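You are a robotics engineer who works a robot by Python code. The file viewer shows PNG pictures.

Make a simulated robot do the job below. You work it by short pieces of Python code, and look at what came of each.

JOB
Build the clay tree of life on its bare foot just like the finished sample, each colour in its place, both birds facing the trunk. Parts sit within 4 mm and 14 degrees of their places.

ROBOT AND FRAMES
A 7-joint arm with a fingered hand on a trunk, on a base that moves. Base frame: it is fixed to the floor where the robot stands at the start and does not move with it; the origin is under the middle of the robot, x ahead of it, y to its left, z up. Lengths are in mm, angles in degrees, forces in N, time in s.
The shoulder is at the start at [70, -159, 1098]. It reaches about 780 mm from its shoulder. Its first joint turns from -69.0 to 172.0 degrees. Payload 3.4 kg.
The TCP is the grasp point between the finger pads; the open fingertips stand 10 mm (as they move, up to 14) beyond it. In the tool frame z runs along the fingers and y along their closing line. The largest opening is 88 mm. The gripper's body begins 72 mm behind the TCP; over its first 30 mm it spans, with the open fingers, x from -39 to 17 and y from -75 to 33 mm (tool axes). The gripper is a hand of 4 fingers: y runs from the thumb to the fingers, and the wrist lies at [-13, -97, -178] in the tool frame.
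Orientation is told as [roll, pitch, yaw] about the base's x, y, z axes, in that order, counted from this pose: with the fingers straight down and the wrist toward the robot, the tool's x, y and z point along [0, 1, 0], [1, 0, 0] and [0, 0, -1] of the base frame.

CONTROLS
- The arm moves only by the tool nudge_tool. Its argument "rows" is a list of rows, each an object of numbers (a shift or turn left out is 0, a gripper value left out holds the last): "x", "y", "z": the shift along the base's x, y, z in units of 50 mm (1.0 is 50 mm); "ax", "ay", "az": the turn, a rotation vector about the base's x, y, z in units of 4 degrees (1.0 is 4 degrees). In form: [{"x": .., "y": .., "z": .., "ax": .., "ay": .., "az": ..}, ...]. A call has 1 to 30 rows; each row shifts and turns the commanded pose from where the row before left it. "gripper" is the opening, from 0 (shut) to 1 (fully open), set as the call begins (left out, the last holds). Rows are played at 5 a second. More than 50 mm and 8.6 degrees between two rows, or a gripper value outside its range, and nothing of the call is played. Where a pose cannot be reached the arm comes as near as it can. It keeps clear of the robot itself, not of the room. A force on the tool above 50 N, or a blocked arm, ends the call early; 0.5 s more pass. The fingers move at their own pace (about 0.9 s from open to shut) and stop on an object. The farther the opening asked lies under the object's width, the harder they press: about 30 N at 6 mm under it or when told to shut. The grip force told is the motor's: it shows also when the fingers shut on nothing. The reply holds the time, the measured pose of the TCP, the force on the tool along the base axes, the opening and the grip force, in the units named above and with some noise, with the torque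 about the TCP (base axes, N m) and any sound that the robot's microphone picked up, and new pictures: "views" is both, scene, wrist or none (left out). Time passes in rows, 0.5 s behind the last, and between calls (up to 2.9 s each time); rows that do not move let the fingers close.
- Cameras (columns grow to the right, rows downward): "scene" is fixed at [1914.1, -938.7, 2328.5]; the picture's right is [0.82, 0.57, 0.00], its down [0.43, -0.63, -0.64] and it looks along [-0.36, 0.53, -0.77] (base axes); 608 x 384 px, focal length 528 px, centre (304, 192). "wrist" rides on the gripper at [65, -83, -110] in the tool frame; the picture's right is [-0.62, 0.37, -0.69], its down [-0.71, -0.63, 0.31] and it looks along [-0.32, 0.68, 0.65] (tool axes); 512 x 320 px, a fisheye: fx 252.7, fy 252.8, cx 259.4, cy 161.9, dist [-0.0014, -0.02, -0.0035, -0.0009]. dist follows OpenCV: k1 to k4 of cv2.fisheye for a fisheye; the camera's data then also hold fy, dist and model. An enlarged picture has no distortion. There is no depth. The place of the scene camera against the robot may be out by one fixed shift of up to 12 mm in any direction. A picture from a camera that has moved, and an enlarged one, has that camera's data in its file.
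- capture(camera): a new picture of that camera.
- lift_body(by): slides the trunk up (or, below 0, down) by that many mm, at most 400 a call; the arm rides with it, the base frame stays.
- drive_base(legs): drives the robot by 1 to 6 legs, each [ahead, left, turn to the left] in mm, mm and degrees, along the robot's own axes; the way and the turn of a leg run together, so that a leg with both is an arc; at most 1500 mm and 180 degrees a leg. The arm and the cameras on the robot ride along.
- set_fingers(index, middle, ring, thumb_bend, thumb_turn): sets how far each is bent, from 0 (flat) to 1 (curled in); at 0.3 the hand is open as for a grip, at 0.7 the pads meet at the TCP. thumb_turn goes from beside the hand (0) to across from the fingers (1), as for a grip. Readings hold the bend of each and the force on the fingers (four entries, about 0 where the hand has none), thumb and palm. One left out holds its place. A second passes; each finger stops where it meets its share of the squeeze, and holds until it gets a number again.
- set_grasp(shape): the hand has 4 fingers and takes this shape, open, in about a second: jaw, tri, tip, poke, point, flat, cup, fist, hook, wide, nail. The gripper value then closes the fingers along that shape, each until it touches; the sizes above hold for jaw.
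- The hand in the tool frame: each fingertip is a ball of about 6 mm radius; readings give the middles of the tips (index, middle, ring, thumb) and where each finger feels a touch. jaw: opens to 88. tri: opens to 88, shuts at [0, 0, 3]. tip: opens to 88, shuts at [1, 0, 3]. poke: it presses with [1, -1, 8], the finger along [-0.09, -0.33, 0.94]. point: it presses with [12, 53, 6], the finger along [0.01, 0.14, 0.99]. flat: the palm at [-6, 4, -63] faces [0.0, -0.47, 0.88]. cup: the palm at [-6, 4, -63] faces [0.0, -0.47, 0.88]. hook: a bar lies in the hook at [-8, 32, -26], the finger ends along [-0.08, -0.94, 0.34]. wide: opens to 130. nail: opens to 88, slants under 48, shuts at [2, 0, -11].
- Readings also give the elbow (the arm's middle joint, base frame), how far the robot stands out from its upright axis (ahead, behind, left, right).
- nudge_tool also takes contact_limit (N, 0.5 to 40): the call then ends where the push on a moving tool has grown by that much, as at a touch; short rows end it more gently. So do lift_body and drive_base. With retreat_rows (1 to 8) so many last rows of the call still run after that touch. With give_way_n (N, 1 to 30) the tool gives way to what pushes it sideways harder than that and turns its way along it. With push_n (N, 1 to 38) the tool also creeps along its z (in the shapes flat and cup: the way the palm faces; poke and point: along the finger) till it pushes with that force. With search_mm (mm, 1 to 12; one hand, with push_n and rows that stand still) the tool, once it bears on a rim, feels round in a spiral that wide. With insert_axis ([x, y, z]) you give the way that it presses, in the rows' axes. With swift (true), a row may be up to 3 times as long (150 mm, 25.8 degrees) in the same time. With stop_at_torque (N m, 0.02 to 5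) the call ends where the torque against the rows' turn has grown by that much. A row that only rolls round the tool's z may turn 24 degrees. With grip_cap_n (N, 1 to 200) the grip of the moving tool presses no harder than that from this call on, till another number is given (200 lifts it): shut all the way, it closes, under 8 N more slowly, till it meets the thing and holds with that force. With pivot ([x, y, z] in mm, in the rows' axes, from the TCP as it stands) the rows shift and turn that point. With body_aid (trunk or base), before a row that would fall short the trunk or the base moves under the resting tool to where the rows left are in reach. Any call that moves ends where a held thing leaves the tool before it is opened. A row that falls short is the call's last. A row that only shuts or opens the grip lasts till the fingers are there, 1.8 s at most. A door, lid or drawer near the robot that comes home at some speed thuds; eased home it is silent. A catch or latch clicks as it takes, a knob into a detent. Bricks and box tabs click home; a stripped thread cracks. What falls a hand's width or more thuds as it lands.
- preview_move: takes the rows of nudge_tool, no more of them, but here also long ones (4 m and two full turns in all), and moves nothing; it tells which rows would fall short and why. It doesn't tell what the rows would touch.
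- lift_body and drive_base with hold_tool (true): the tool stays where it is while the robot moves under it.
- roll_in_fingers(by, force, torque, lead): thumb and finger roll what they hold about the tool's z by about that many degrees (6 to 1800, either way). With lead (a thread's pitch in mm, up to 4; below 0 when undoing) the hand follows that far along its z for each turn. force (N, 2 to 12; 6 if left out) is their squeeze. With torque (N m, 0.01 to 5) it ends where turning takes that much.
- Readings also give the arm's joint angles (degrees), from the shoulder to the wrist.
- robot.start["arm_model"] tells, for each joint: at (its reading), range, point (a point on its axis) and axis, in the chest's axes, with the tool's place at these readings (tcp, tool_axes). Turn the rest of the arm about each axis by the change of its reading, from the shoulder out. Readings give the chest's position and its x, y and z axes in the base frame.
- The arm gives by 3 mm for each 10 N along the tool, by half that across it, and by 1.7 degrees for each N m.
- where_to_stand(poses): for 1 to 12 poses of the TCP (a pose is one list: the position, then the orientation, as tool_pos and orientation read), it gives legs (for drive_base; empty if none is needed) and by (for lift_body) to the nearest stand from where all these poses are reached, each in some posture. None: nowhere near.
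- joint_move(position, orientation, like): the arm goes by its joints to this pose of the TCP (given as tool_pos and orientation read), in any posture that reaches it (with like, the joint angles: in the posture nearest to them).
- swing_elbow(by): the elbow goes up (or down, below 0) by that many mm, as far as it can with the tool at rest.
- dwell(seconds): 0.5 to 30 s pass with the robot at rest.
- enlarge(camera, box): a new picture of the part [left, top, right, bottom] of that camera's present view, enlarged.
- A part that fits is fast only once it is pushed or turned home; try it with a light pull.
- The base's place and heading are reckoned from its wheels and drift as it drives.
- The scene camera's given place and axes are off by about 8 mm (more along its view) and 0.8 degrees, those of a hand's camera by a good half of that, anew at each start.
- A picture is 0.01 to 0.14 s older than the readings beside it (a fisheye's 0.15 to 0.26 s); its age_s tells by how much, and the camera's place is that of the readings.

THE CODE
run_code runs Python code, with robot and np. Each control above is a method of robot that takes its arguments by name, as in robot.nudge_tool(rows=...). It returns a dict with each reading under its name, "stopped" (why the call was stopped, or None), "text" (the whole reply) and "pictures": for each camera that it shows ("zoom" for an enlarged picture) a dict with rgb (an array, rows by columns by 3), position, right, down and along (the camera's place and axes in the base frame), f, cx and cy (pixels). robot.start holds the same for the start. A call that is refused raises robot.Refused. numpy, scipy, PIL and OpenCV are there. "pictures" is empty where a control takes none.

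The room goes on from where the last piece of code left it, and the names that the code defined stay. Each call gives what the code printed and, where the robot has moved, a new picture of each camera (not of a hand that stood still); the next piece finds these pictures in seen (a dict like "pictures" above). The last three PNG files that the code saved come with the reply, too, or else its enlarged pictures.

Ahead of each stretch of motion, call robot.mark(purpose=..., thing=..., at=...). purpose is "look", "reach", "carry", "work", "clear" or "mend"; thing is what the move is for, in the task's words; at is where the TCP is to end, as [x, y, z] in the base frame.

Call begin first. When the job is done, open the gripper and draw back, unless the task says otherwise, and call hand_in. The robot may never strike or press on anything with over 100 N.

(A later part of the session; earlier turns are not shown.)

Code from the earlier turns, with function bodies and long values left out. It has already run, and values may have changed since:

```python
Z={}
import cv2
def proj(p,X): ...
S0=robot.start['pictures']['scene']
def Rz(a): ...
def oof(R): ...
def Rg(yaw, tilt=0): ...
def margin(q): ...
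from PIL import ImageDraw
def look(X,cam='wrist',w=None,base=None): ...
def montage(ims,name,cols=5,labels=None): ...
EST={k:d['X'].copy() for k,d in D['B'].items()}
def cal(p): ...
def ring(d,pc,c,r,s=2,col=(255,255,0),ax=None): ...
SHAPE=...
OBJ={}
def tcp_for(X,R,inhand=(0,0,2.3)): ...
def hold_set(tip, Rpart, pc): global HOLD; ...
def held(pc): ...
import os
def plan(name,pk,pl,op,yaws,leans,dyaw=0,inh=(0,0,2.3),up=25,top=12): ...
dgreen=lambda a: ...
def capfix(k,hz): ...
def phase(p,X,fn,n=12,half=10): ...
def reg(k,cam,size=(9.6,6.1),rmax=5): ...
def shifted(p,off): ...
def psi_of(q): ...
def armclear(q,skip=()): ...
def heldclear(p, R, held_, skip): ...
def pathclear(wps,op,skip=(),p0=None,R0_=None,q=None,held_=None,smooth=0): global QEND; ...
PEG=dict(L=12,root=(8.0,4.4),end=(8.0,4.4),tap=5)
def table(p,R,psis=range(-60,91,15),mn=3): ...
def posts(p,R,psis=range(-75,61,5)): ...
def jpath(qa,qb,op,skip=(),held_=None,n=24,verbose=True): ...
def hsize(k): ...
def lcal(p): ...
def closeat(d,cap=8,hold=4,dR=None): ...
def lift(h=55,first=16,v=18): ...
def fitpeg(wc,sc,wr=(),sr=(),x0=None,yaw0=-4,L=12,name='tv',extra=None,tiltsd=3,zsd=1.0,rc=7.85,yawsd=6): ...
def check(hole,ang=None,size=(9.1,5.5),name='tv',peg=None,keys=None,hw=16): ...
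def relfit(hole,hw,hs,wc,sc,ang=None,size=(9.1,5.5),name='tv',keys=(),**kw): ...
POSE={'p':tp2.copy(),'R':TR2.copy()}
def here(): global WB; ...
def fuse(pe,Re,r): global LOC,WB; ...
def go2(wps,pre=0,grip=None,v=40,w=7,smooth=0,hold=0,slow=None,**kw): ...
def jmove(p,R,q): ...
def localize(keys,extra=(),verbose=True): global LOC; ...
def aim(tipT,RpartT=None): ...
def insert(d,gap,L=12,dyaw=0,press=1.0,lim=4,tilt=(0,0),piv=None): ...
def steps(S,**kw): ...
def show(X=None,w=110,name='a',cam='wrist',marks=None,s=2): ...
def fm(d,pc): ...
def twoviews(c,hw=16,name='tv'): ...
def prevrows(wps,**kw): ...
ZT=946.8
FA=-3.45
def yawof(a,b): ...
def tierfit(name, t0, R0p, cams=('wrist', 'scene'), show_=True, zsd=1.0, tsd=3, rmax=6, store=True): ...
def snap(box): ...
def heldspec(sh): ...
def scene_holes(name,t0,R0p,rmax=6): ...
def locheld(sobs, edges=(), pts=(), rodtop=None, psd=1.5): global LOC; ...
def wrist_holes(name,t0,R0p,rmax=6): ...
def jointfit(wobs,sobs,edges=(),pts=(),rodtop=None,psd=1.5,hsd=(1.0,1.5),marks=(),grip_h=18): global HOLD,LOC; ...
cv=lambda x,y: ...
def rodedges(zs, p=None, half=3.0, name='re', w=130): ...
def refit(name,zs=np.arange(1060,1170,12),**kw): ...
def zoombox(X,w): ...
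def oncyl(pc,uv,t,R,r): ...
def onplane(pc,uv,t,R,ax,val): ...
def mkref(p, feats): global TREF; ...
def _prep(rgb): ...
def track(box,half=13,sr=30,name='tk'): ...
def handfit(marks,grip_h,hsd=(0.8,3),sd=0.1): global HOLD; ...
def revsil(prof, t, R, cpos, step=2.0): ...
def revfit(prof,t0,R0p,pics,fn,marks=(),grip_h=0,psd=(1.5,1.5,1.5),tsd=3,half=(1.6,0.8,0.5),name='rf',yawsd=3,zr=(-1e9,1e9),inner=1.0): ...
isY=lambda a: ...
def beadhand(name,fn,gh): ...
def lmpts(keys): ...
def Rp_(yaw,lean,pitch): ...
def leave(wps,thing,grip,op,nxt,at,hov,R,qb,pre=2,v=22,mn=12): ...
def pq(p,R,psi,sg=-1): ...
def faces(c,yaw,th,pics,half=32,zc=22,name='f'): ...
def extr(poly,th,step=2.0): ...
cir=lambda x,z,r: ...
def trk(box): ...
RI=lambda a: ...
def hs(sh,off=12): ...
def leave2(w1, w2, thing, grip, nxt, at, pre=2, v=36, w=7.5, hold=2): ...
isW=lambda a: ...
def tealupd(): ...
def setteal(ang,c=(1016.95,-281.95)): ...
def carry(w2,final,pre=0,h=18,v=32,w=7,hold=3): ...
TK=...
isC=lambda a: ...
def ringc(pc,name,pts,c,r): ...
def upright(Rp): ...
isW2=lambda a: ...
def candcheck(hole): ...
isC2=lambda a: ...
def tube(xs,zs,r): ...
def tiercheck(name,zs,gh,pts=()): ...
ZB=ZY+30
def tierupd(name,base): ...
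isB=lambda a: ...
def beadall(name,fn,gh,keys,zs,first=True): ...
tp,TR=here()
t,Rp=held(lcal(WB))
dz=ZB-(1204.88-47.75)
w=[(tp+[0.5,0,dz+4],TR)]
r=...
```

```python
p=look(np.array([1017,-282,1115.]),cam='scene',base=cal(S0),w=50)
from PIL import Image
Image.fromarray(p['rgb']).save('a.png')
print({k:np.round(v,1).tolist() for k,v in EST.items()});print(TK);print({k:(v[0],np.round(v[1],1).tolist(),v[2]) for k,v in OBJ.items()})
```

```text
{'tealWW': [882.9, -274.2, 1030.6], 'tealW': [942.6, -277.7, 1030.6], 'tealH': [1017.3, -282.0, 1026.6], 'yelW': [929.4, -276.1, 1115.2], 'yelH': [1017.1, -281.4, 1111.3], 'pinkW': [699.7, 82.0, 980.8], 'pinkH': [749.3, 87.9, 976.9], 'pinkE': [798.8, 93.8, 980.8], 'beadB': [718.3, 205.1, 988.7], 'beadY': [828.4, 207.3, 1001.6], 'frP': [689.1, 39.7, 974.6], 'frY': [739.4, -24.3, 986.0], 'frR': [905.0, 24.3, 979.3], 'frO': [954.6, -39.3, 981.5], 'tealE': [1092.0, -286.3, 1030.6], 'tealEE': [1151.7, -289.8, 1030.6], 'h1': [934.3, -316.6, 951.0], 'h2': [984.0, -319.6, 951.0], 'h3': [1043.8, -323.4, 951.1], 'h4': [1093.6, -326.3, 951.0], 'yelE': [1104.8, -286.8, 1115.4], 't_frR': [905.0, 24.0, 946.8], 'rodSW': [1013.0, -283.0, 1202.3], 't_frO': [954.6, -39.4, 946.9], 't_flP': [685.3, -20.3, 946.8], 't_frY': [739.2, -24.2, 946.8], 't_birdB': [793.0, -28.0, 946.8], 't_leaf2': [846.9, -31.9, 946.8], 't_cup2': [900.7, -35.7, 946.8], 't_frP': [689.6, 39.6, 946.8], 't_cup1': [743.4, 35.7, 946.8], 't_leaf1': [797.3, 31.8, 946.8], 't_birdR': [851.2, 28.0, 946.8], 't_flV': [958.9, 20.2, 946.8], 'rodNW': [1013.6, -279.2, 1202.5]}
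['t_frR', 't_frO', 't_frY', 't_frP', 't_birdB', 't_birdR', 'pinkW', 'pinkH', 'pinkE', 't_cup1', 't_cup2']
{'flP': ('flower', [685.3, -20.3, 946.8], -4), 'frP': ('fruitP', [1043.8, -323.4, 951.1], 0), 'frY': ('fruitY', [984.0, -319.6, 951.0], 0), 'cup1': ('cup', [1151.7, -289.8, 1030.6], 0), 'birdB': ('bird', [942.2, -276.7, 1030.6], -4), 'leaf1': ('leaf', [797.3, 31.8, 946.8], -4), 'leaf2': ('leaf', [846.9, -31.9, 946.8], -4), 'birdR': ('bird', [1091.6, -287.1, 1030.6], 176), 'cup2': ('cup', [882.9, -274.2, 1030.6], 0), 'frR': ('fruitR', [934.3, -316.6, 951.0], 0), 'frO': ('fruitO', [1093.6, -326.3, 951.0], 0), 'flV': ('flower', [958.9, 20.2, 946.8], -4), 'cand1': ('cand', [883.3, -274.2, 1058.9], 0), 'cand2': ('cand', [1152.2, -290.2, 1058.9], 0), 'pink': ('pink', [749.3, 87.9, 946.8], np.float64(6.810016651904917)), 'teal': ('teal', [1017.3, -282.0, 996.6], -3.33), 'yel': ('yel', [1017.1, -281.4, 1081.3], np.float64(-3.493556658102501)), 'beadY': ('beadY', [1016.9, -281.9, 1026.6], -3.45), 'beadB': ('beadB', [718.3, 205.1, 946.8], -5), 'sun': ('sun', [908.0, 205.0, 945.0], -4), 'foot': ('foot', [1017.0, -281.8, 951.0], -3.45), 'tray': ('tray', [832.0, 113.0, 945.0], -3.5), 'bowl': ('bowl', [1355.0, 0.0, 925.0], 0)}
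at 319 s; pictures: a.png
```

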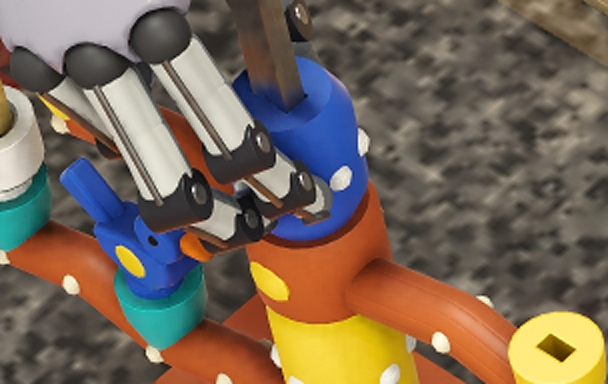

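```python
OBJ['beadB']=('beadB',np.array([1017.05,-281.6,1111.2]),FA)
print({k:(np.array(v).min(0).round(0).tolist(),np.array(v).max(0).round(0).tolist()) for k,v in SHAPE.items() if k in('flower','leaf','sun','pink','beadB')})
for nm,pl in(('flP','yelW'),('flV','yelE')):
    pk=np.array(OBJ[nm][1])+[0,0,27];p2=np.array(EST[pl])+[0,0,27]
    plan(nm,pk,p2,28,[-94,86],[-20,-10,0,10,20,30],dyaw=0.5,top=8)
```

```text
{'leaf': ([-11.0, -8.0, 0.0], [11.0, 8.0, 44.0]), 'flower': ([-17.0, -8.0, 0.0], [17.0, 8.0, 44.0]), 'sun': ([-26.0, -15.0, 0.0], [26.0, 15.0, 86.0]), 'beadB': ([-17.0, -17.0, 0.0], [17.0, 17.0, 42.0]), 'pink': ([-62.0, -18.0, 0.0], [62.0, 18.0, 34.0])}
flP [11.4, -94, 10, 54.3, 'pink', 20.3, 'yel', 28, 32]
flP [10.8, -94, 0, 54.1, 'pink', 21.2, 'yel', 27, 38]
flP [10.5, -94, 20, 54.6, 'pink', 19.1, 'yel', 30, 26]
flP [10.1, -94, -20, 44.7, 'leaf1', 19.2, 'yel', 30, 25]
flP [9.6, -94, -10, 53.9, 'pink', 20.3, 'yel', 24, 33]
flP [8.4, -94, 30, 54.9, 'pink', 18.1, 'yel', 31, 21]
flP [2.3, 86, 20, 48.4, 'pink', 16.7, 'foot', 9, 6]
flP [-39.6, 86, 10, 49.0, 'pink', 20.3, 'yel', -99, 7]
flV [14.0, -94, 20, 65.2, 'leaf2', 16.9, 'foot', 35, 41]
flV [12.2, -94, 10, 71.7, 'leaf2', 20.5, 'yel', 31, 36]
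flV [8.5, 86, -10, 63.2, 'leaf2', 20.5, 'yel', 43, 21]
flV [7.3, 86, -20, 44.7, 'leaf2', 19.3, 'yel', 38, 18]
flV [6.2, -94, 0, 78.0, 'leaf2', 21.4, 'yel', 19, 16]
flV [-39.6, 86, 30, 94.6, 'bowl', 18.3, 'yel', 37, -99]
flV [-39.6, 86, 20, 96.0, 'leaf2', 19.3, 'yel', 40, -99]
flV [-39.6, 86, 10, 95.8, 'leaf2', 20.4, 'yel', 42, -99]
at 319 s; pictures: none, as the robot has not moved
```

```python
tp,TR=here()
Rf=Rg(-94,10);pk=np.array([685.3,-20.3,ZT+27]);Tg=tcp_for(pk,Rf,(0,0,2.3));hov=Tg+[0,0,38]
print(Tg);table(hov,Rf,range(-60,31,15))
for wp in ([(tp+[0,0,45],TR),(tp+[-8,-4,100],TR)],[(tp+[0,0,45],TR),(tp+[-15,5,100],TR)]):
    pathclear(wp,46,skip=['beadB'])
    for psi in(-15,-30,-45):
        try: jpath(QEND,pq(hov,Rf,psi),30,skip=['flP'])
        except Exception as e: print(psi,e)
ps=[cal(look(np.array(OBJ[n][1])+[0,0,22],cam='scene',base=cal(S0),w=40)) for n in('flP','flV')]
faces(np.array(OBJ['flP'][1]),-4,11,ps[:1],name='f1');faces(np.array(OBJ['flV'][1]),-4,11,ps[1:],name='f2')
```

```text
[684.9 -20.3 976.1]
-60 []
-45 []
-30 [([139, -17, -28, 111, 12, -72, 157], 6)]
-15 []
0 []
15 [([149, 20, -3, 111, 154, 76, 15], 10), ([149, 20, -3, 111, -26, -76, -165], 6)]
30 [([149, 32, 5, 111, 143, 83, 25], 20), ([149, 32, 5, 111, -37, -83, -155], 17)]
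hand [(14.1, 'foot', [1016.0, -284.0, 1148.0]), (14.1, 'foot', [1016.0, -284.0, 1160.0])] 
arm (110, 'foot', [1016.0, -284.0, 1148.0]) margin (12, np.float64(0.0)) maxerr 0.0 end q [158.   4. -98. 106.   3. -35.  62.] psi -27
-15 list index out of range
joint path: hand (12.8, 'foot', [1004.0, -263.0, 1229.0]) arm (162, 'pink') held None dev 105 zmin 1014 zmax 1235 max tilt 25 dq [-19. -20.  69.   5.   9. -37.  95.]
-45 list index out of range
hand [(12.0, 'foot', [1007.0, -281.0, 1210.0]), (13.1, 'foot', [1011.0, -282.0, 1198.0])] 
arm (110, 'foot', [1016.0, -284.0, 1148.0]) margin (13, np.float64(0.0)) maxerr 0.0 end q [157.   2. -97. 107.   3. -36.  63.] psi -28
-15 list index out of range
joint path: hand (14.1, 'foot', [997.0, -255.0, 1228.0]) arm (162, 'pink') held None dev 100 zmin 1014 zmax 1235 max tilt 24 dq [-18. -19.  69.   4.   8. -36.  94.]
-45 list index out of range
at 319 s; pictures: f1.png, f2.png
```

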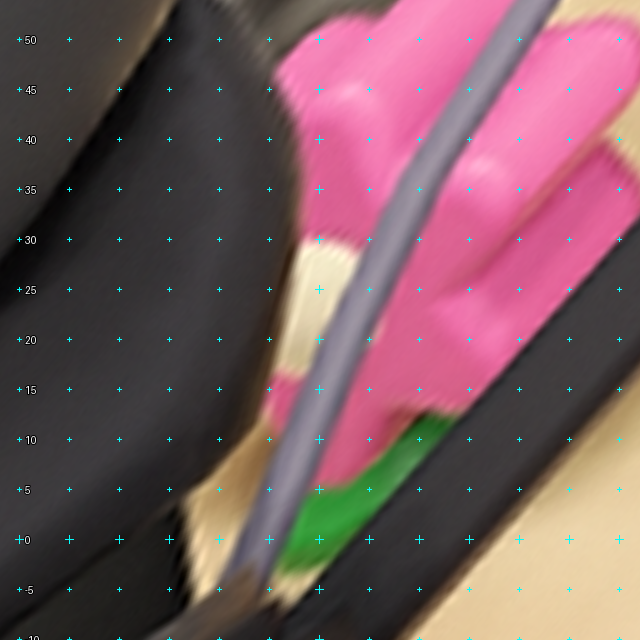

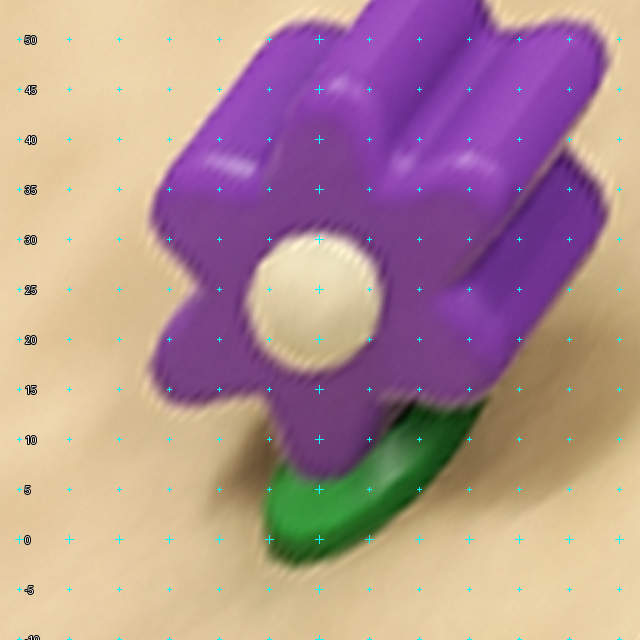

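```python
print([ (j['range']) for j in robot.start['arm_model']['joints']] if 'joints' in robot.start['arm_model'] else robot.start['arm_model'])
def tb(p,R,psis=range(-75,61,15)):
    return [(psi,q.round().astype(int).tolist(),int(margin(q))) for q,psi in posts(p,R,psis)]
for ln in(0,10,20,30):
    R_=Rg(-94,ln);print('lean',ln)
    for nm,X in(('flP',[685.3,-20.3,ZT+28]),('yelW',np.array(EST['yelW'])+[0,0,40])):
        print(' ',nm)
        for x in tb(np.array(X),R_):print('     ',x)
```

```text
{'at': [168.99, 12.43, -54.38, 96.68, 41.57, -51.48, -77.16], 'range': [[-66.0, 170.0], [-23.0, 147.0], [-147.0, 147.0], [2.0, 144.0], [-164.0, 164.0], [-115.0, 115.0], [-172.0, 172.0]], 'point': [[69.9, -90.5, 0.4], [69.9, -157.1, 0.5], [85.5, -175.1, 81.0], [137.4, -239.6, 260.7], [192.5, -319.8, 250.4], [294.4, -471.6, 172.6], [327.5, -471.7, 128.6]], 'axis': [[0.0, -1.0, 0.0015], [0.9816, -0.0003, -0.1909], [0.1864, -0.2138, 0.9589], [0.8218, 0.5688, -0.033], [0.513, -0.764, -0.3914], [-0.7793, -0.2233, -0.5856], [0.6011, -0.0021, -0.7991]], 'slides': [False, False, False, False, False, False, False], 'tcp': [391.2, -459.5, -5.4], 'tool_axes': [[0.0004, 1.0, -0.0023], [1.0, -0.0004, -0.0009], [-0.0009, -0.0023, -1.0]]}
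lean 0
  flP
      (-30, [133, -12, -31, 109, 18, -70, 147], 11)
      (-15, [138, -1, -22, 109, 5, -67, 159], 12)
      (15, [144, 23, -6, 109, 157, 71, 4], 6)
      (30, [145, 36, 2, 109, 145, 77, 15], 18)
      (30, [145, 36, 2, 109, -35, -77, -165], 7)
      (45, [143, 48, 12, 109, 135, 85, 25], 27)
      (45, [143, 48, 12, 109, -45, -85, -155], 16)
      (60, [136, 60, 26, 109, 126, 94, 32], 21)
      (60, [136, 60, 26, 109, -54, -94, -148], 21)
  yelW
      (-75, [115, 15, -106, 102, -149, 76, -115], 15)
      (-75, [115, 15, -106, 102, 31, -76, 65], 38)
      (-60, [127, 12, -99, 102, 18, -71, 76], 35)
      (-45, [139, 11, -93, 102, 5, -69, 88], 30)
      (-30, [151, 11, -86, 102, -10, -69, 101], 18)
      (-15, [163, 13, -79, 102, 157, 72, -68], 6)
      (-15, [163, 13, -79, 102, -23, -72, 112], 6)
lean 10
  flP
      (-30, [133, -15, -27, 111, 14, -66, 158], 7)
      (15, [143, 21, -2, 111, 152, 71, 16], 12)
      (15, [143, 21, -2, 111, -28, -71, -164], 8)
      (30, [142, 33, 6, 111, 140, 78, 27], 23)
      (30, [142, 33, 6, 111, -40, -78, -153], 18)
      (45, [139, 46, 16, 111, 130, 86, 35], 28)
      (45, [139, 46, 16, 111, -50, -86, -145], 27)
      (60, [131, 57, 31, 111, 121, 96, 42], 18)
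      (60, [131, 57, 31, 111, -59, -96, -138], 18)
  yelW
      (-75, [114, 9, -105, 110, -146, 67, -110], 17)
      (-75, [114, 9, -105, 110, 34, -67, 70], 32)
      (-60, [127, 7, -99, 110, 20, -61, 82], 29)
      (-45, [139, 5, -92, 110, 4, -59, 95], 28)
      (-30, [152, 6, -85, 110, -12, -60, 109], 18)
      (-15, [164, 8, -78, 110, 153, 64, -58], 5)
      (-15, [164, 8, -78, 110, -27, -64, 122], 5)
lean 20
  flP
      (0, [140, 6, -6, 111, 159, 67, 17], 4)
      (0, [140, 6, -6, 111, -21, -67, -163], 8)
      (15, [140, 18, 2, 111, 146, 72, 28], 17)
      (15, [140, 18, 2, 111, -34, -72, -152], 20)
      (30, [139, 31, 10, 111, 135, 80, 38], 28)
      (30, [139, 31, 10, 111, -45, -80, -142], 29)
      (45, [135, 43, 21, 111, 126, 89, 46], 25)
      (45, [135, 43, 21, 111, -54, -89, -134], 25)
      (60, [126, 54, 36, 111, 117, 100, 52], 15)
      (60, [126, 54, 36, 111, -63, -100, -128], 15)
  yelW
      (-75, [113, 4, -105, 118, -143, 57, -106], 20)
      (-75, [113, 4, -105, 118, 37, -57, 74], 26)
      (-60, [126, 1, -98, 118, -159, 51, -93], 4)
      (-60, [126, 1, -98, 118, 21, -51, 87], 24)
      (-45, [139, 0, -91, 118, 2, -49, 104], 23)
      (-30, [152, 1, -83, 118, -17, -50, 120], 17)
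      (-15, [165, 3, -76, 118, 146, 56, -46], 5)
      (-15, [165, 3, -76, 118, -34, -56, 134], 5)
lean 30
  flP
      (-15, [135, -9, -11, 111, -12, -65, -164], 8)
      (0, [137, 3, -3, 111, 154, 69, 29], 9)
      (0, [137, 3, -3, 111, -26, -69, -151], 20)
      (15, [137, 16, 5, 111, 142, 75, 39], 22)
      (15, [137, 16, 5, 111, -38, -75, -141], 31)
      (30, [135, 28, 14, 111, 131, 84, 48], 31)
      (30, [135, 28, 14, 111, -49, -84, -132], 31)
      (45, [129, 40, 25, 111, 122, 93, 55], 21)
      (45, [129, 40, 25, 111, -58, -93, -125], 21)
      (60, [-60, 130, -140, 111, 114, 104, 61], 5)
      (60, [-60, 130, -140, 111, -66, -104, -119], 5)
      (60, [120, 50, 40, 111, 114, 104, 61], 11)
      (60, [120, 50, 40, 111, -66, -104, -119], 11)
  yelW
      (-75, [112, -2, -103, 125, -140, 47, -102], 21)
      (-75, [112, -2, -103, 125, 40, -47, 79], 21)
      (-60, [125, -4, -96, 125, -159, 41, -85], 4)
      (-60, [125, -4, -96, 125, 21, -41, 95], 19)
      (-45, [139, -4, -88, 125, -2, -39, 115], 18)
      (-30, [152, -3, -81, 125, 155, 42, -46], 8)
      (-30, [152, -3, -81, 125, -25, -42, 134], 17)
      (-15, [166, 0, -74, 125, 137, 49, -30], 4)
      (-15, [166, 0, -74, 125, -43, -49, 150], 4)
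at 319 s; pictures: none, as the robot has not moved
```

```python
tp,TR=here()
Rf=Rg(-94,0);pk=np.array([685.3,-20.3,ZT+25.5]);Tg=tcp_for(pk,Rf,(0,0,2.6));hov=Tg+[0,0,36]
wp=[(tp+[0,0,45],TR),(tp+[-15,5,98],TR)]
pathclear(wp,46,skip=['beadB']);qb=pq(hov,Rf,-20);print(qb.round(),margin(qb));c,dev=jpath(QEND,qb,46,skip=[])
if prevrows(wp,v=22,smooth=1) and c>10:
    r=leave(wp,'blue bead',0.52,46,'pink flower',Tg,hov,Rf,qb,mn=10)
```

```text
hand [(11.5, 'foot', [1007.0, -281.0, 1209.0]), (13.2, 'foot', [1011.0, -282.0, 1197.0])] 
arm (110, 'foot', [1016.0, -284.0, 1147.0]) margin (13, np.float64(0.0)) maxerr 0.0 end q [157.   2. -97. 108.   3. -35.  63.] psi -28
[142.  -6. -26. 110.   8. -73. 154.] 17.14589871134956
joint path: hand (7.4, 'foot', [997.0, -256.0, 1223.0]) arm (161, 'pink') held None dev 93 zmin 1011 zmax 1233 max tilt 22 dq [-15.  -8.  71.   2.   5. -38.  91.]
6 rows: every row is in reach
at 319 s; pictures: scene, wrist
```

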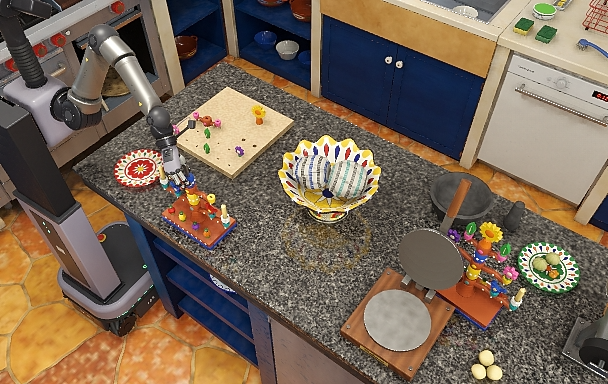

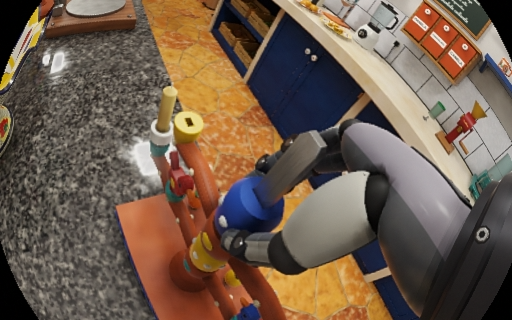

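```python
wp=[(tp+[0,0,50],TR),(tp+[-18,6,108],TR)]
pathclear(wp,46,skip=['beadB']);c,dev=jpath(QEND,qb,46,skip=[])
if prevrows(wp,v=22,smooth=1) and c>12:
    r=leave(wp,'blue bead',0.52,46,'pink flower',Tg,hov,Rf,qb,mn=10)
```

```text
hand [(12.5, 'foot', [1010.0, -282.0, 1203.0]), (14.1, 'foot', [1016.0, -284.0, 1149.0])] 
arm (110, 'foot', [1016.0, -284.0, 1149.0]) margin (13, np.float64(0.0)) maxerr 0.0 end q [157.   1. -97. 107.   3. -37.  63.] psi -28
joint path: hand (17.2, 'foot', [990.0, -232.0, 1223.0]) arm (161, 'pink') held None dev 93 zmin 1011 zmax 1243 max tilt 22 dq [-15.  -7.  71.   3.   5. -36.  91.]
7 rows: every row is in reach
stop: None | t 322.0 pos [997.3, -279.9, 1240.1] ori [21.6, -0.4, -58.0] F [0.4, -0.4, -0.5] open 46.4 grip 0.1
   q [158.2, 0.5, -96.7, 107.6, 1.2, -36.5, 64.3] elbow [594.1, -178.4, 1447.7] base [404.1, -348.1, 89.5] chest [403.8, -348.9, 1186.7]
   pose [997.4, -278.61, 1241.91] aim-read [0.6, 2.0, 2.3] [-0.0, 0.0, 0.0] psi -26 meanF None
joint path: hand (17.8, 'foot', [989.0, -234.0, 1224.0]) arm (161, 'pink') held None dev 94 zmin 1011 zmax 1243 max tilt 22 dq [-16.  -6.  71.   2.   7. -37.  90.]
stop: None | t 324.4 pos [684.5, -20.3, 1010.4] ori [0.1, -0.1, -94.1] F [0.3, 0.8, -0.2] open 46.4 grip 0.1
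   q [141.4, -7.5, -26.7, 109.6, 9.7, -73.6, 153.2] elbow [538.9, -89.1, 1390.6] base [404.1, -348.1, 89.6] chest [404.0, -348.5, 1186.9]
   pose [685.31, -19.58, 1010.78] aim-read [-0.0, -1.6, 0.3] [0.1, 0.0, 0.1] psi -22 meanF None
at 324 s; pictures: scene, wrist
```

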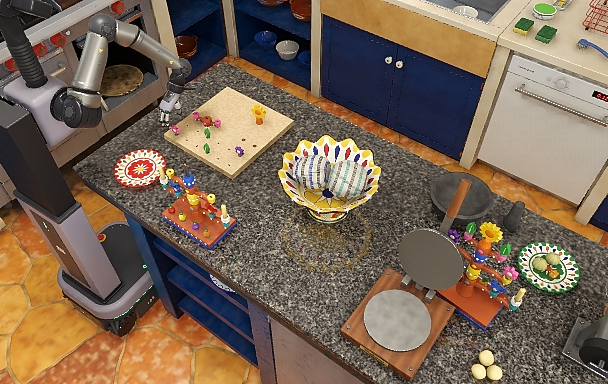

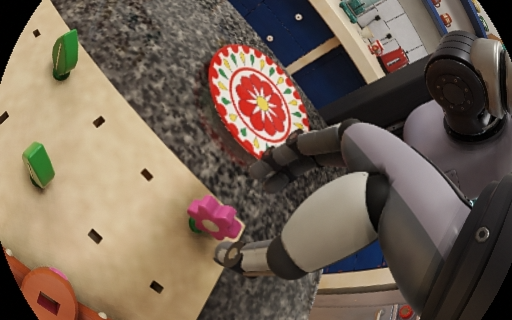

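```python
localize(TK)
c=np.array([685.3,-20.3,ZT])
pw=lcal(look(c+[0,0,24],base=lcal(WB),w=85));ps=cal(look(c+[0,0,24],cam='scene',base=cal(S0),w=40))
faces(c,-4.1,11,[pw,ps],name='f1')
Z['leafA']=[lcal(look(np.array(OBJ[n][1])+[0,0,22],base=lcal(WB),w=80)) for n in('leaf1','leaf2')]
p=look(np.array([1017,-282,1115.]),cam='scene',base=cal(S0),w=70);Image.fromarray(p['rgb']).save('a.png')
```

```text
localize ['t_frY', 't_frP', 't_birdB', 'pinkH', 't_cup1', 't_cup2'] pose [685.94, -18.28, 1011.61] shift [0.63, 1.31, 0.83] rot [0.01, -0.15, 0.16] res [0.06, 0.17, 0.05, 0.25, 0.14, 0.16]
at 324 s; pictures: f1.png, a.png
```

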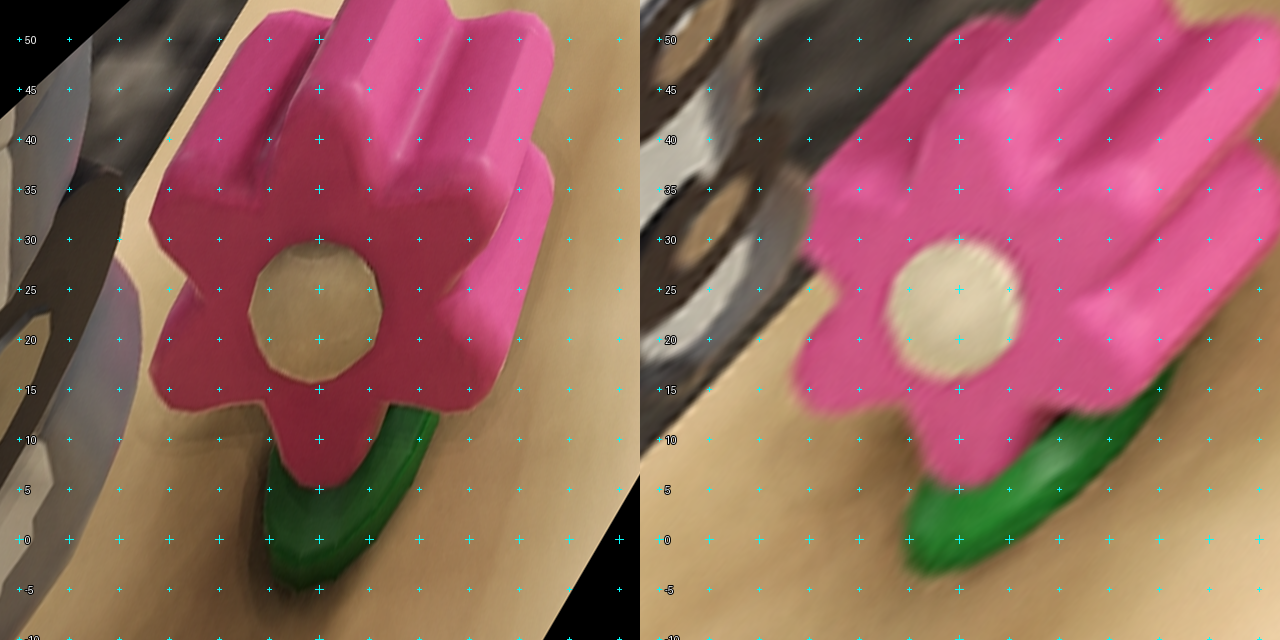

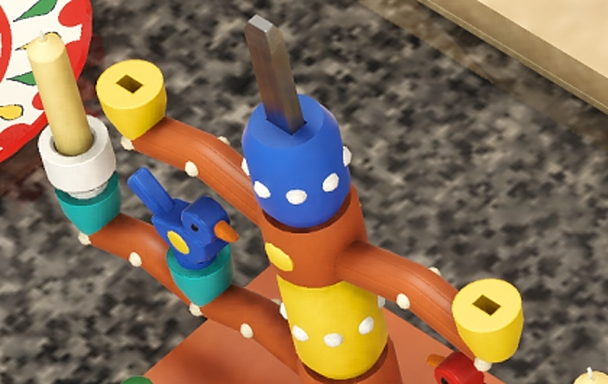

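```python
pk=np.array([685.3,-20.3,ZT+24.8]);Tg=tcp_for(pk,Rf,(-0.3,-0.5,2.6));print(Tg)
pathclear([(Tg,Rf)],29,skip=['flP','tray'])
if prevrows([(Tg,Rf)],v=12):
    r=go2([(Tg+[0,0,14],Rf),(Tg,Rf)],grip=0.33,v=10,hold=2)
    localize(TK);print(POSE['p']-Tg,r['fingertips']);show(w=120)
```

```text
[685.6 -20.8 974.2]
hand [(54.0, 'pink', [686.0, -21.0, 974.0]), (55.8, 'pink', [686.0, -20.0, 987.0])] 
arm (124, 'pink', [686.0, -21.0, 974.0]) margin (16, np.float64(0.0)) maxerr 0.0 end q [136.  -6. -26. 109.  12. -68. 153.] psi -23
5 rows: every row is in reach
stop: None | t 326.6 pos [684.8, -23.0, 973.4] ori [0.0, -0.1, -94.0] F [-0.9, -0.3, 0.0] open 28.9 grip 0.1
   q [136.2, -6.2, -25.8, 110.0, 11.3, -67.8, 153.1] elbow [546.2, -68.7, 1372.4] base [404.1, -348.1, 89.5] chest [403.8, -348.4, 1186.9]
   pose [685.46, -21.42, 973.81] aim-read [0.2, 1.3, 0.9] [0.0, -0.0, 0.0] psi -22 meanF [0.13, 0.07, -0.25]
  localize ['t_frY', 't_frP', 't_birdB', 't_cup1'] pose [685.16, -21.06, 973.71] shift [-0.3, 0.36, -0.1] rot [-0.04, 0.03, 0.05] res [0.02, 0.06, 0.06, 0.05]
[-0.4 -0.2 -0.5] [[6.2, 20.5, 3.8], [-7.3, 21.1, 4.4], [-21.0, -5.6, -45.9], [0.7, -21.5, 1.8]]
at 327 s; pictures: scene, wrist, a.png
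```

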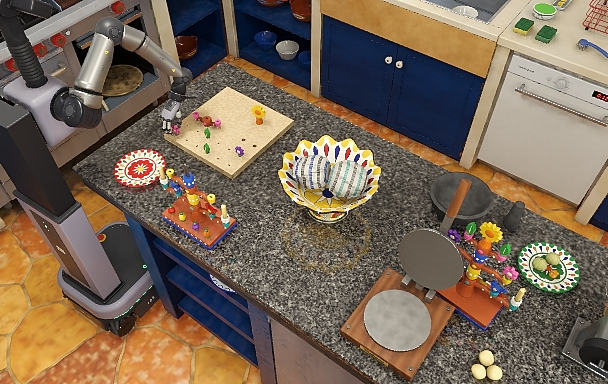

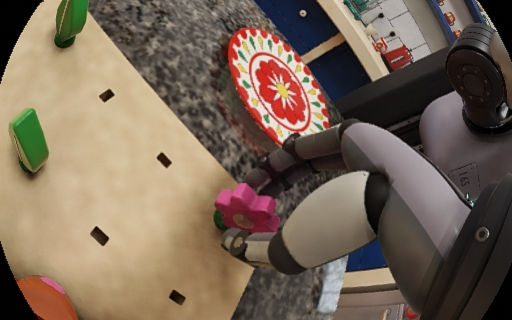

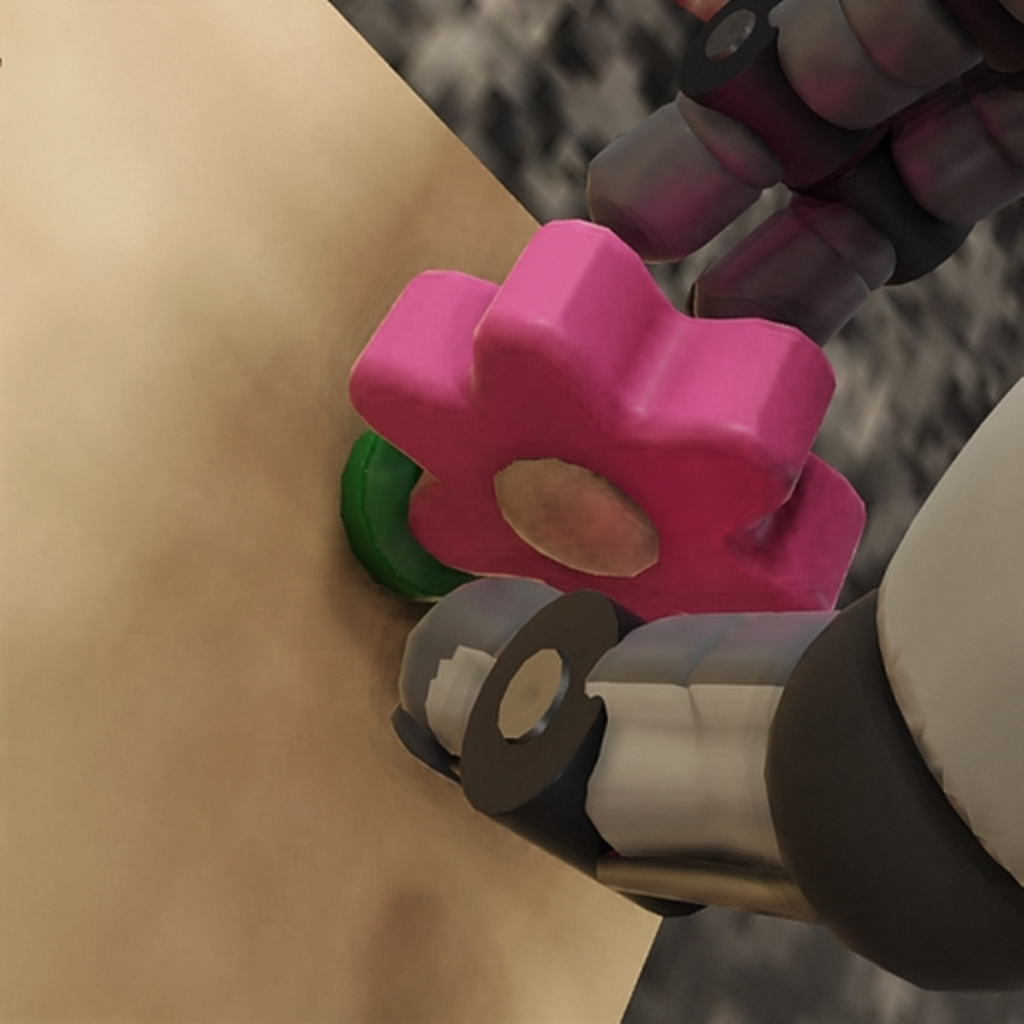

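```python
r=closeat((0.3,0.2,0.4),cap=8,hold=5)
localize(TK);print(r['touch'],r['opening'])
hold_set(np.array([685.3,-20.3,ZT-12]),Rz(-4.1),lcal(WB))
c=np.array([685.3,-20.3,ZT])
pw=lcal(look(c+[0,0,24],base=lcal(WB),w=100));ps=cal(look(c+[0,0,24],cam='scene',base=cal(S0),w=40))
faces(c,-4.1,12,[pw,ps],name='f1')
tp,TR=here();Th,Rh=aim(np.array(EST['yelW'])+[0,0,7],Rz(-3.5));print(Th,oof(Rh))
w2=[(tp+[10,-10,75],TR),(np.array([820,-170,1150.]),Rh),(Th+[-12,12,22],Rh)]
H=hs('flower',12)
pathclear([(tp+[0,0,18],TR)]+w2+[(Th,Rh)],12,skip=['flP','tray'],held_=H)
```

```text
stop: None | t 328.8 pos [685.0, -23.0, 973.6] ori [0.0, -0.1, -94.1] F [0.0, -0.1, 0.3] open 9.2 grip 8.1
   q [136.2, -6.2, -25.8, 110.0, 11.3, -67.9, 153.1] elbow [546.2, -68.7, 1372.4] base [404.1, -348.1, 89.6] chest [403.9, -348.4, 1186.9]
   pose [685.51, -21.45, 973.84] aim-read [-0.1, 1.3, 0.6] [0.1, 0.0, -0.0] psi -22 meanF [0.08, 0.19, -0.01]
[3.2, 4.2, 0.0, 0.1, 7.5, 0.0] [[7.6, 9.3, 2.5], [-7.2, 8.3, 3.3], [-20.6, -5.9, -51.8], [-0.1, -12.1, 2.2]]
  localize ['t_frY', 't_frP', 't_birdB', 't_cup1'] pose [685.98, -21.72, 974.03] shift [0.48, -0.27, 0.19] rot [-0.04, 0.02, 0.06] res [0.03, 0.04, 0.04, 0.05]
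[[7.1, 4.5, 3.0], [-7.1, 3.9, 2.8], None, [0.2, -8.4, 1.7]] 9.2
[ 930.1 -277.5 1161.5] [ -0.    0.  -93.5]
hand [(37.2, 'yel', [930.0, -277.0, 1161.0]), (48.1, 'yel', [924.0, -271.0, 1172.0])] 
arm (138, 'pink', [686.0, -22.0, 988.0]) margin (12, np.float64(0.0)) maxerr 0.0 end q [156.  11. -84. 102. -15. -71. 104.] psi -24
held [(18.9, 'yel', [930.0, -277.0, 1161.0]), (29.9, 'yel', [924.0, -271.0, 1172.0])]
at 329 s; pictures: scene, wrist, f1.png
```

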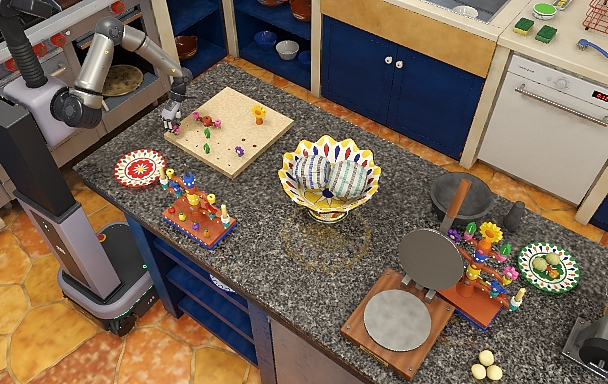

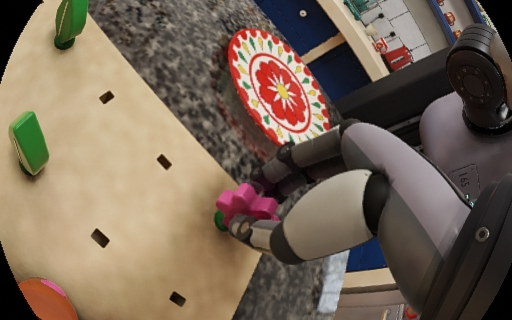

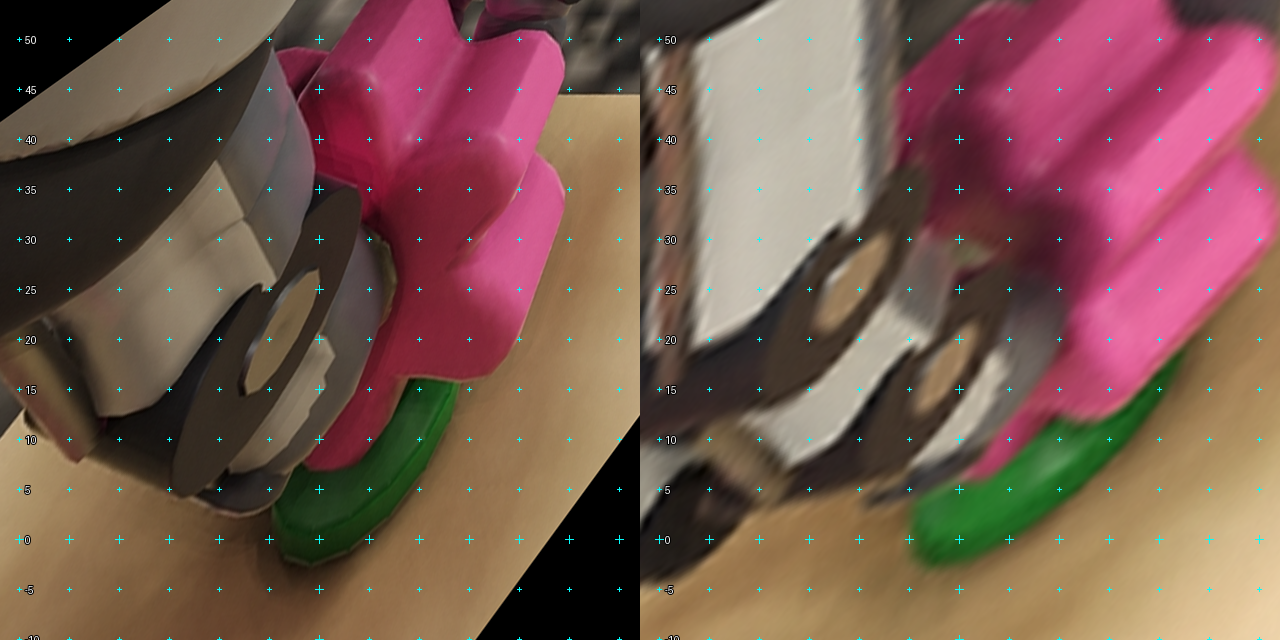

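```python
if prevrows([(tp+[0,0,18],TR)]+w2+[(Th,Rh)],v=32,smooth=1):
    robot.mark(purpose='carry',thing='pink flower',at=(Th-[0,0,19]).round(1).tolist())
    r=carry(w2,(Th,Rh),h=18,v=32)
    if 't_flP' not in TK: TK.append('t_flP')
    check(np.array(EST['yelW']),-3.5)
```

```text
16 rows: every row is in reach
stop: None | t 333.6 pos [929.5, -279.3, 1161.3] ori [-0.3, 0.1, -93.5] F [-0.1, 0.3, 0.0] open 9.2 grip 7.8
   q [151.5, 10.5, -87.0, 102.4, -9.3, -69.8, 98.9] elbow [641.8, -151.3, 1425.3] base [404.1, -348.1, 89.6] chest [404.4, -349.1, 1187.9]
   pose [930.07, -277.86, 1161.71] aim-read [0.2, 0.9, -0.6] [-0.1, -0.3, 0.0] psi -30 meanF [0.11, 0.15, -0.89]
[[7.6, 9.3, 2.5], [-7.2, 8.3, 3.3], [-20.9, -4.3, -54.9], [-0.1, -12.1, 2.2]] [3.2, 4.0, 0.0, 0.0, 7.2, 0.0]
tip [929.18, -276.34, 1122.49] hole-tip [0.27, 0.29, -7.26] part rpy [ 0.1  0.3 -3.6]
at 334 s; pictures: scene, wrist, tv.png
```

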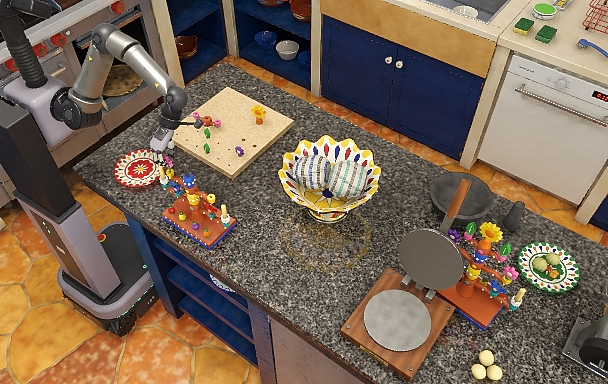

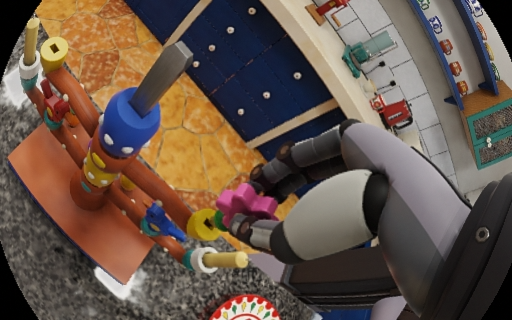

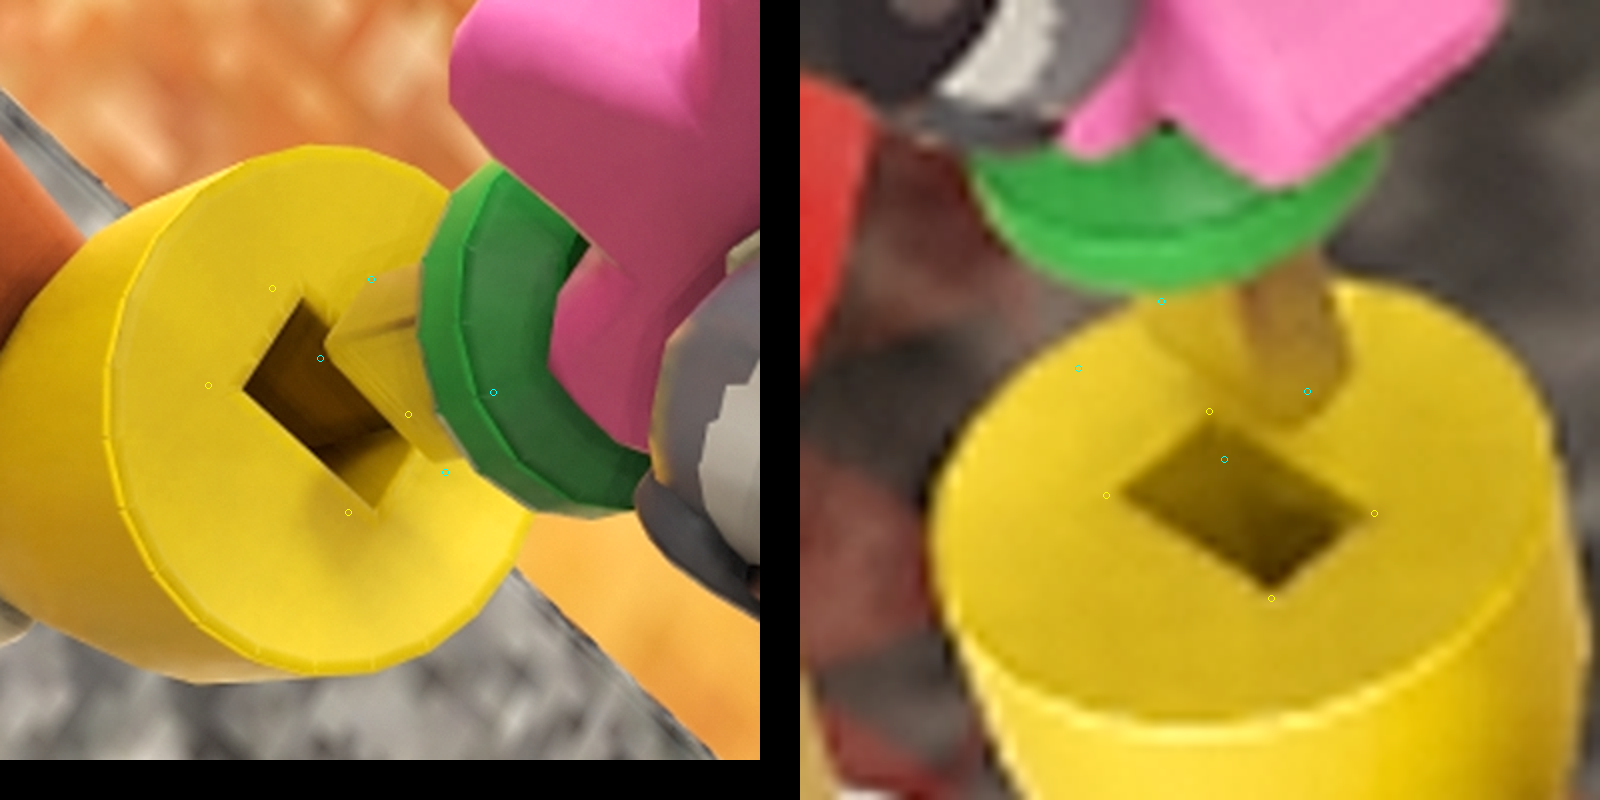

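```python
def enh(name='tv',boxw=(200,230,520,550),boxs=(280,240,600,620),s=2.5):
    ims=[]
    for k,b in(('w',boxw),('s',boxs)):
        a=Z[name+k]['rgb'][b[1]:b[3],b[0]:b[2]].astype(np.float32);a=cv2.resize(a,None,fx=s,fy=s,interpolation=cv2.INTER_CUBIC)
        lo,hi=np.percentile(a,(1,99.5),axis=(0,1));a=((a-lo)/(hi-lo)).clip(0,1);bl=cv2.GaussianBlur(a,(0,0),14);a=(a+1.0*(a-bl)).clip(0,1)
        im=Image.fromarray((a*255).astype(np.uint8));d=ImageDraw.Draw(im);ox=0 if k=='w' else Z[name+'_x']
        for u in range((b[0]//20+1)*20,b[2],20):
            for v in range((b[1]//20+1)*20,b[3],20):
                x=(u-b[0]+.5)*s-.5;y=(v-b[1]+.5)*s-.5;d.line([(x-2,y),(x+2,y)],fill=(0,255,255));d.line([(x,y-2),(x,y+2)],fill=(0,255,255))
            d.text(((u-b[0])*s-10,0),str(u+ox),fill=(255,255,255),stroke_width=1,stroke_fill=(0,0,0))
        for v in range((b[1]//20+1)*20,b[3],20):d.text((0,(v-b[1])*s-5),str(v),fill=(255,255,255),stroke_width=1,stroke_fill=(0,0,0))
        ims.append(np.array(im))
    montage(ims,'e',2)
print(Z['tvw']['rgb'].shape,Z['tvs']['rgb'].shape,Z['tv_x'],PEG)
enh(boxs=(300,240,600,620))
```

```text
(760, 760, 3) (800, 800, 3) 800 {'L': 12, 'root': (8.0, 4.4), 'end': (8.0, 4.4), 'tap': 5}
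at 334 s; pictures: e.png
```

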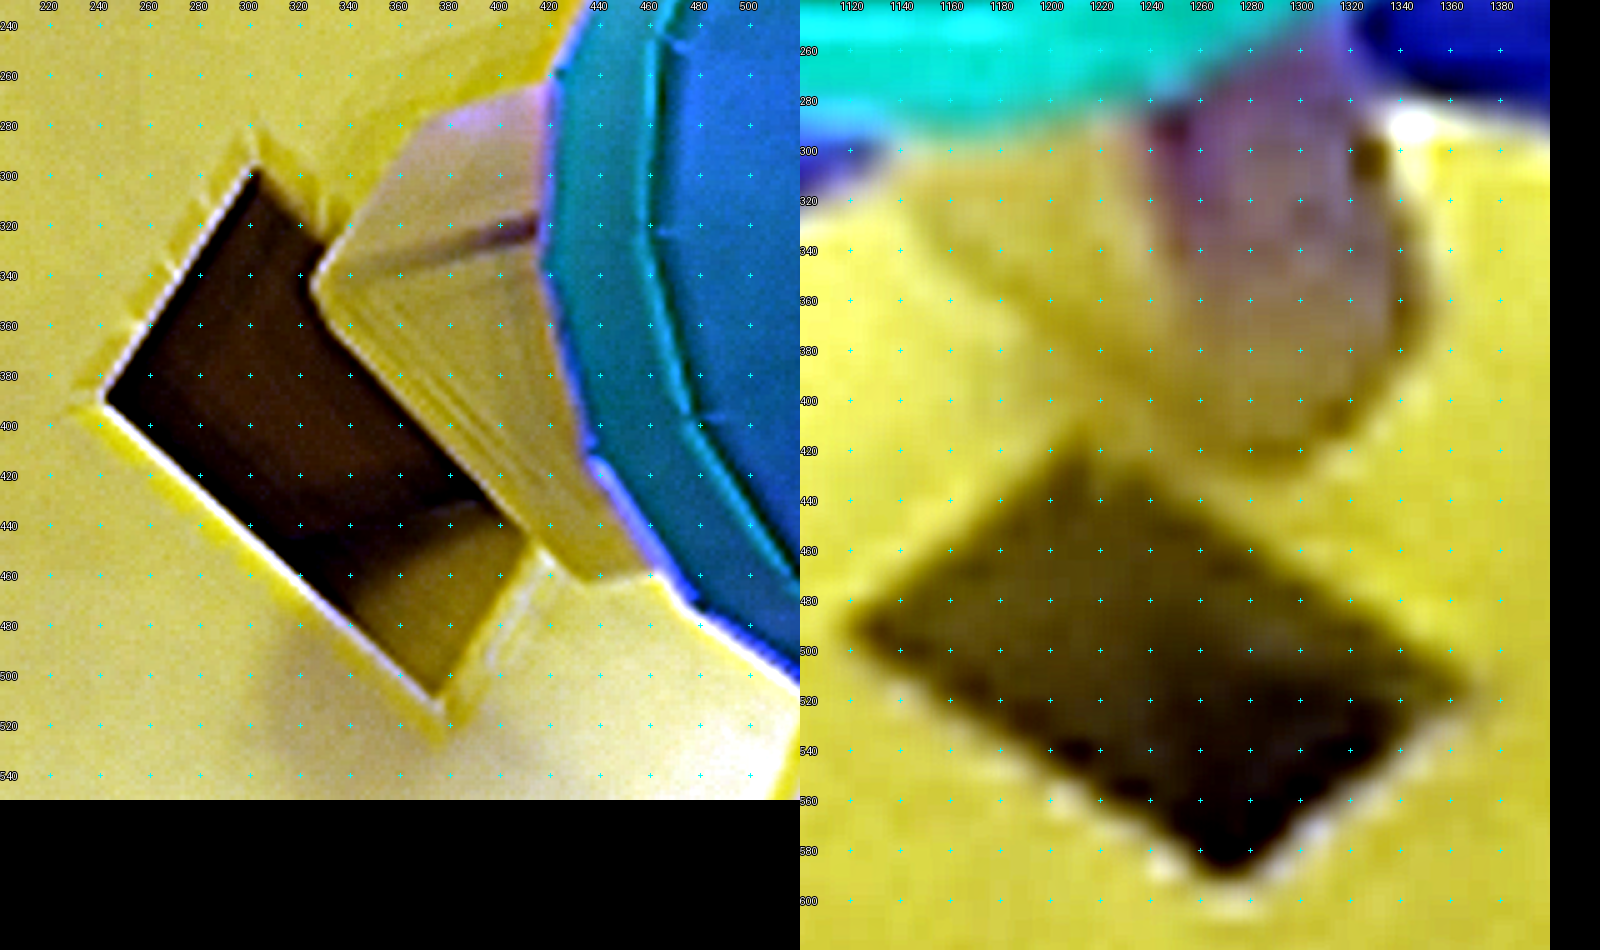

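```python
hole=np.array(EST['yelW'])
t,Rp=relfit(hole,dict(SE=(303,297),NE=(243,389),NW=(375,510)),dict(SW=(1118,491),NW=(1211,414),NE=(1369,516),SE=(1271,593)),
  dict(NE=(322,349),SE=(371,276),NW=(434,466)),dict(SW=(1143,334),SE=(1284,435),NE=(1357,370)),ang=-3.5,size=(8.6,5.1),tiltsd=4,yawsd=4,
  wr=[(422,258),(416,330),(435,415),(478,475),(530,512),(452,192)],sr=[(1150,290),(1050,262),(1250,272),(1340,215),(985,195)])
pw=lcal(look(t+Rp[:,2]*30,base=lcal(WB),w=100));ps=cal(look(t+Rp[:,2]*30,cam='scene',base=cal(S0),w=40))
def flo(t,Rp,pics,name='g'):
    ims=[]
    for pc in pics:
        im=Image.fromarray(pc['rgb']);im=im.resize((im.width*2,im.height*2),Image.LANCZOS) if im.width<700 else im;s=im.width/pc['rgb'].shape[1];d=ImageDraw.Draw(im)
        a=np.radians(np.arange(0,361,3));r=15.7+3.3*np.cos(6*(a-np.pi/2))
        for y in(-5.6,5.6):
            X=np.c_[r*np.cos(a),np.full(len(a),y),36.3+r*np.sin(a)]@Rp.T+t;d.line([tuple(x) for x in (proj(pc,X)+.5)*s-.5],fill=(0,255,255))
        ring(d,pc,t+Rp[:,2]*12,7.85,s,ax=Rp[:,2]);ims.append(np.array(im))
    montage(ims,name,len(ims))
flo(t,Rp,[pw,ps])
```

```text
localize ['SE', 'NE', 'NW'] pose [931.0, -277.5, 1160.99] shift [0.94, 0.37, -0.72] rot [0.0, -0.02, 0.01] res [0.1, 0.02, 0.09]
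  scene shift px [ 1.8 -1.5]
peg [931.42, -274.96, 1124.03, 0.26, -0.53, -6.38] sd [0.11, 0.1, 0.13, 0.5, 0.5, 1.21] rms 0.75 vs guess [1.29, 1.01, 2.26]
hole-tip [-1.97, -1.09, -8.8]
at 334 s; pictures: none, as the robot has not moved
```

```python
print(os.getcwd(),[f for f in os.listdir('.') if f.startswith('g')])
flo(t,Rp,[pw,ps],name='flo')
```

```text
/workdir/runs/start0 ['g.png']
at 334 s; pictures: none, as the robot has not moved
```

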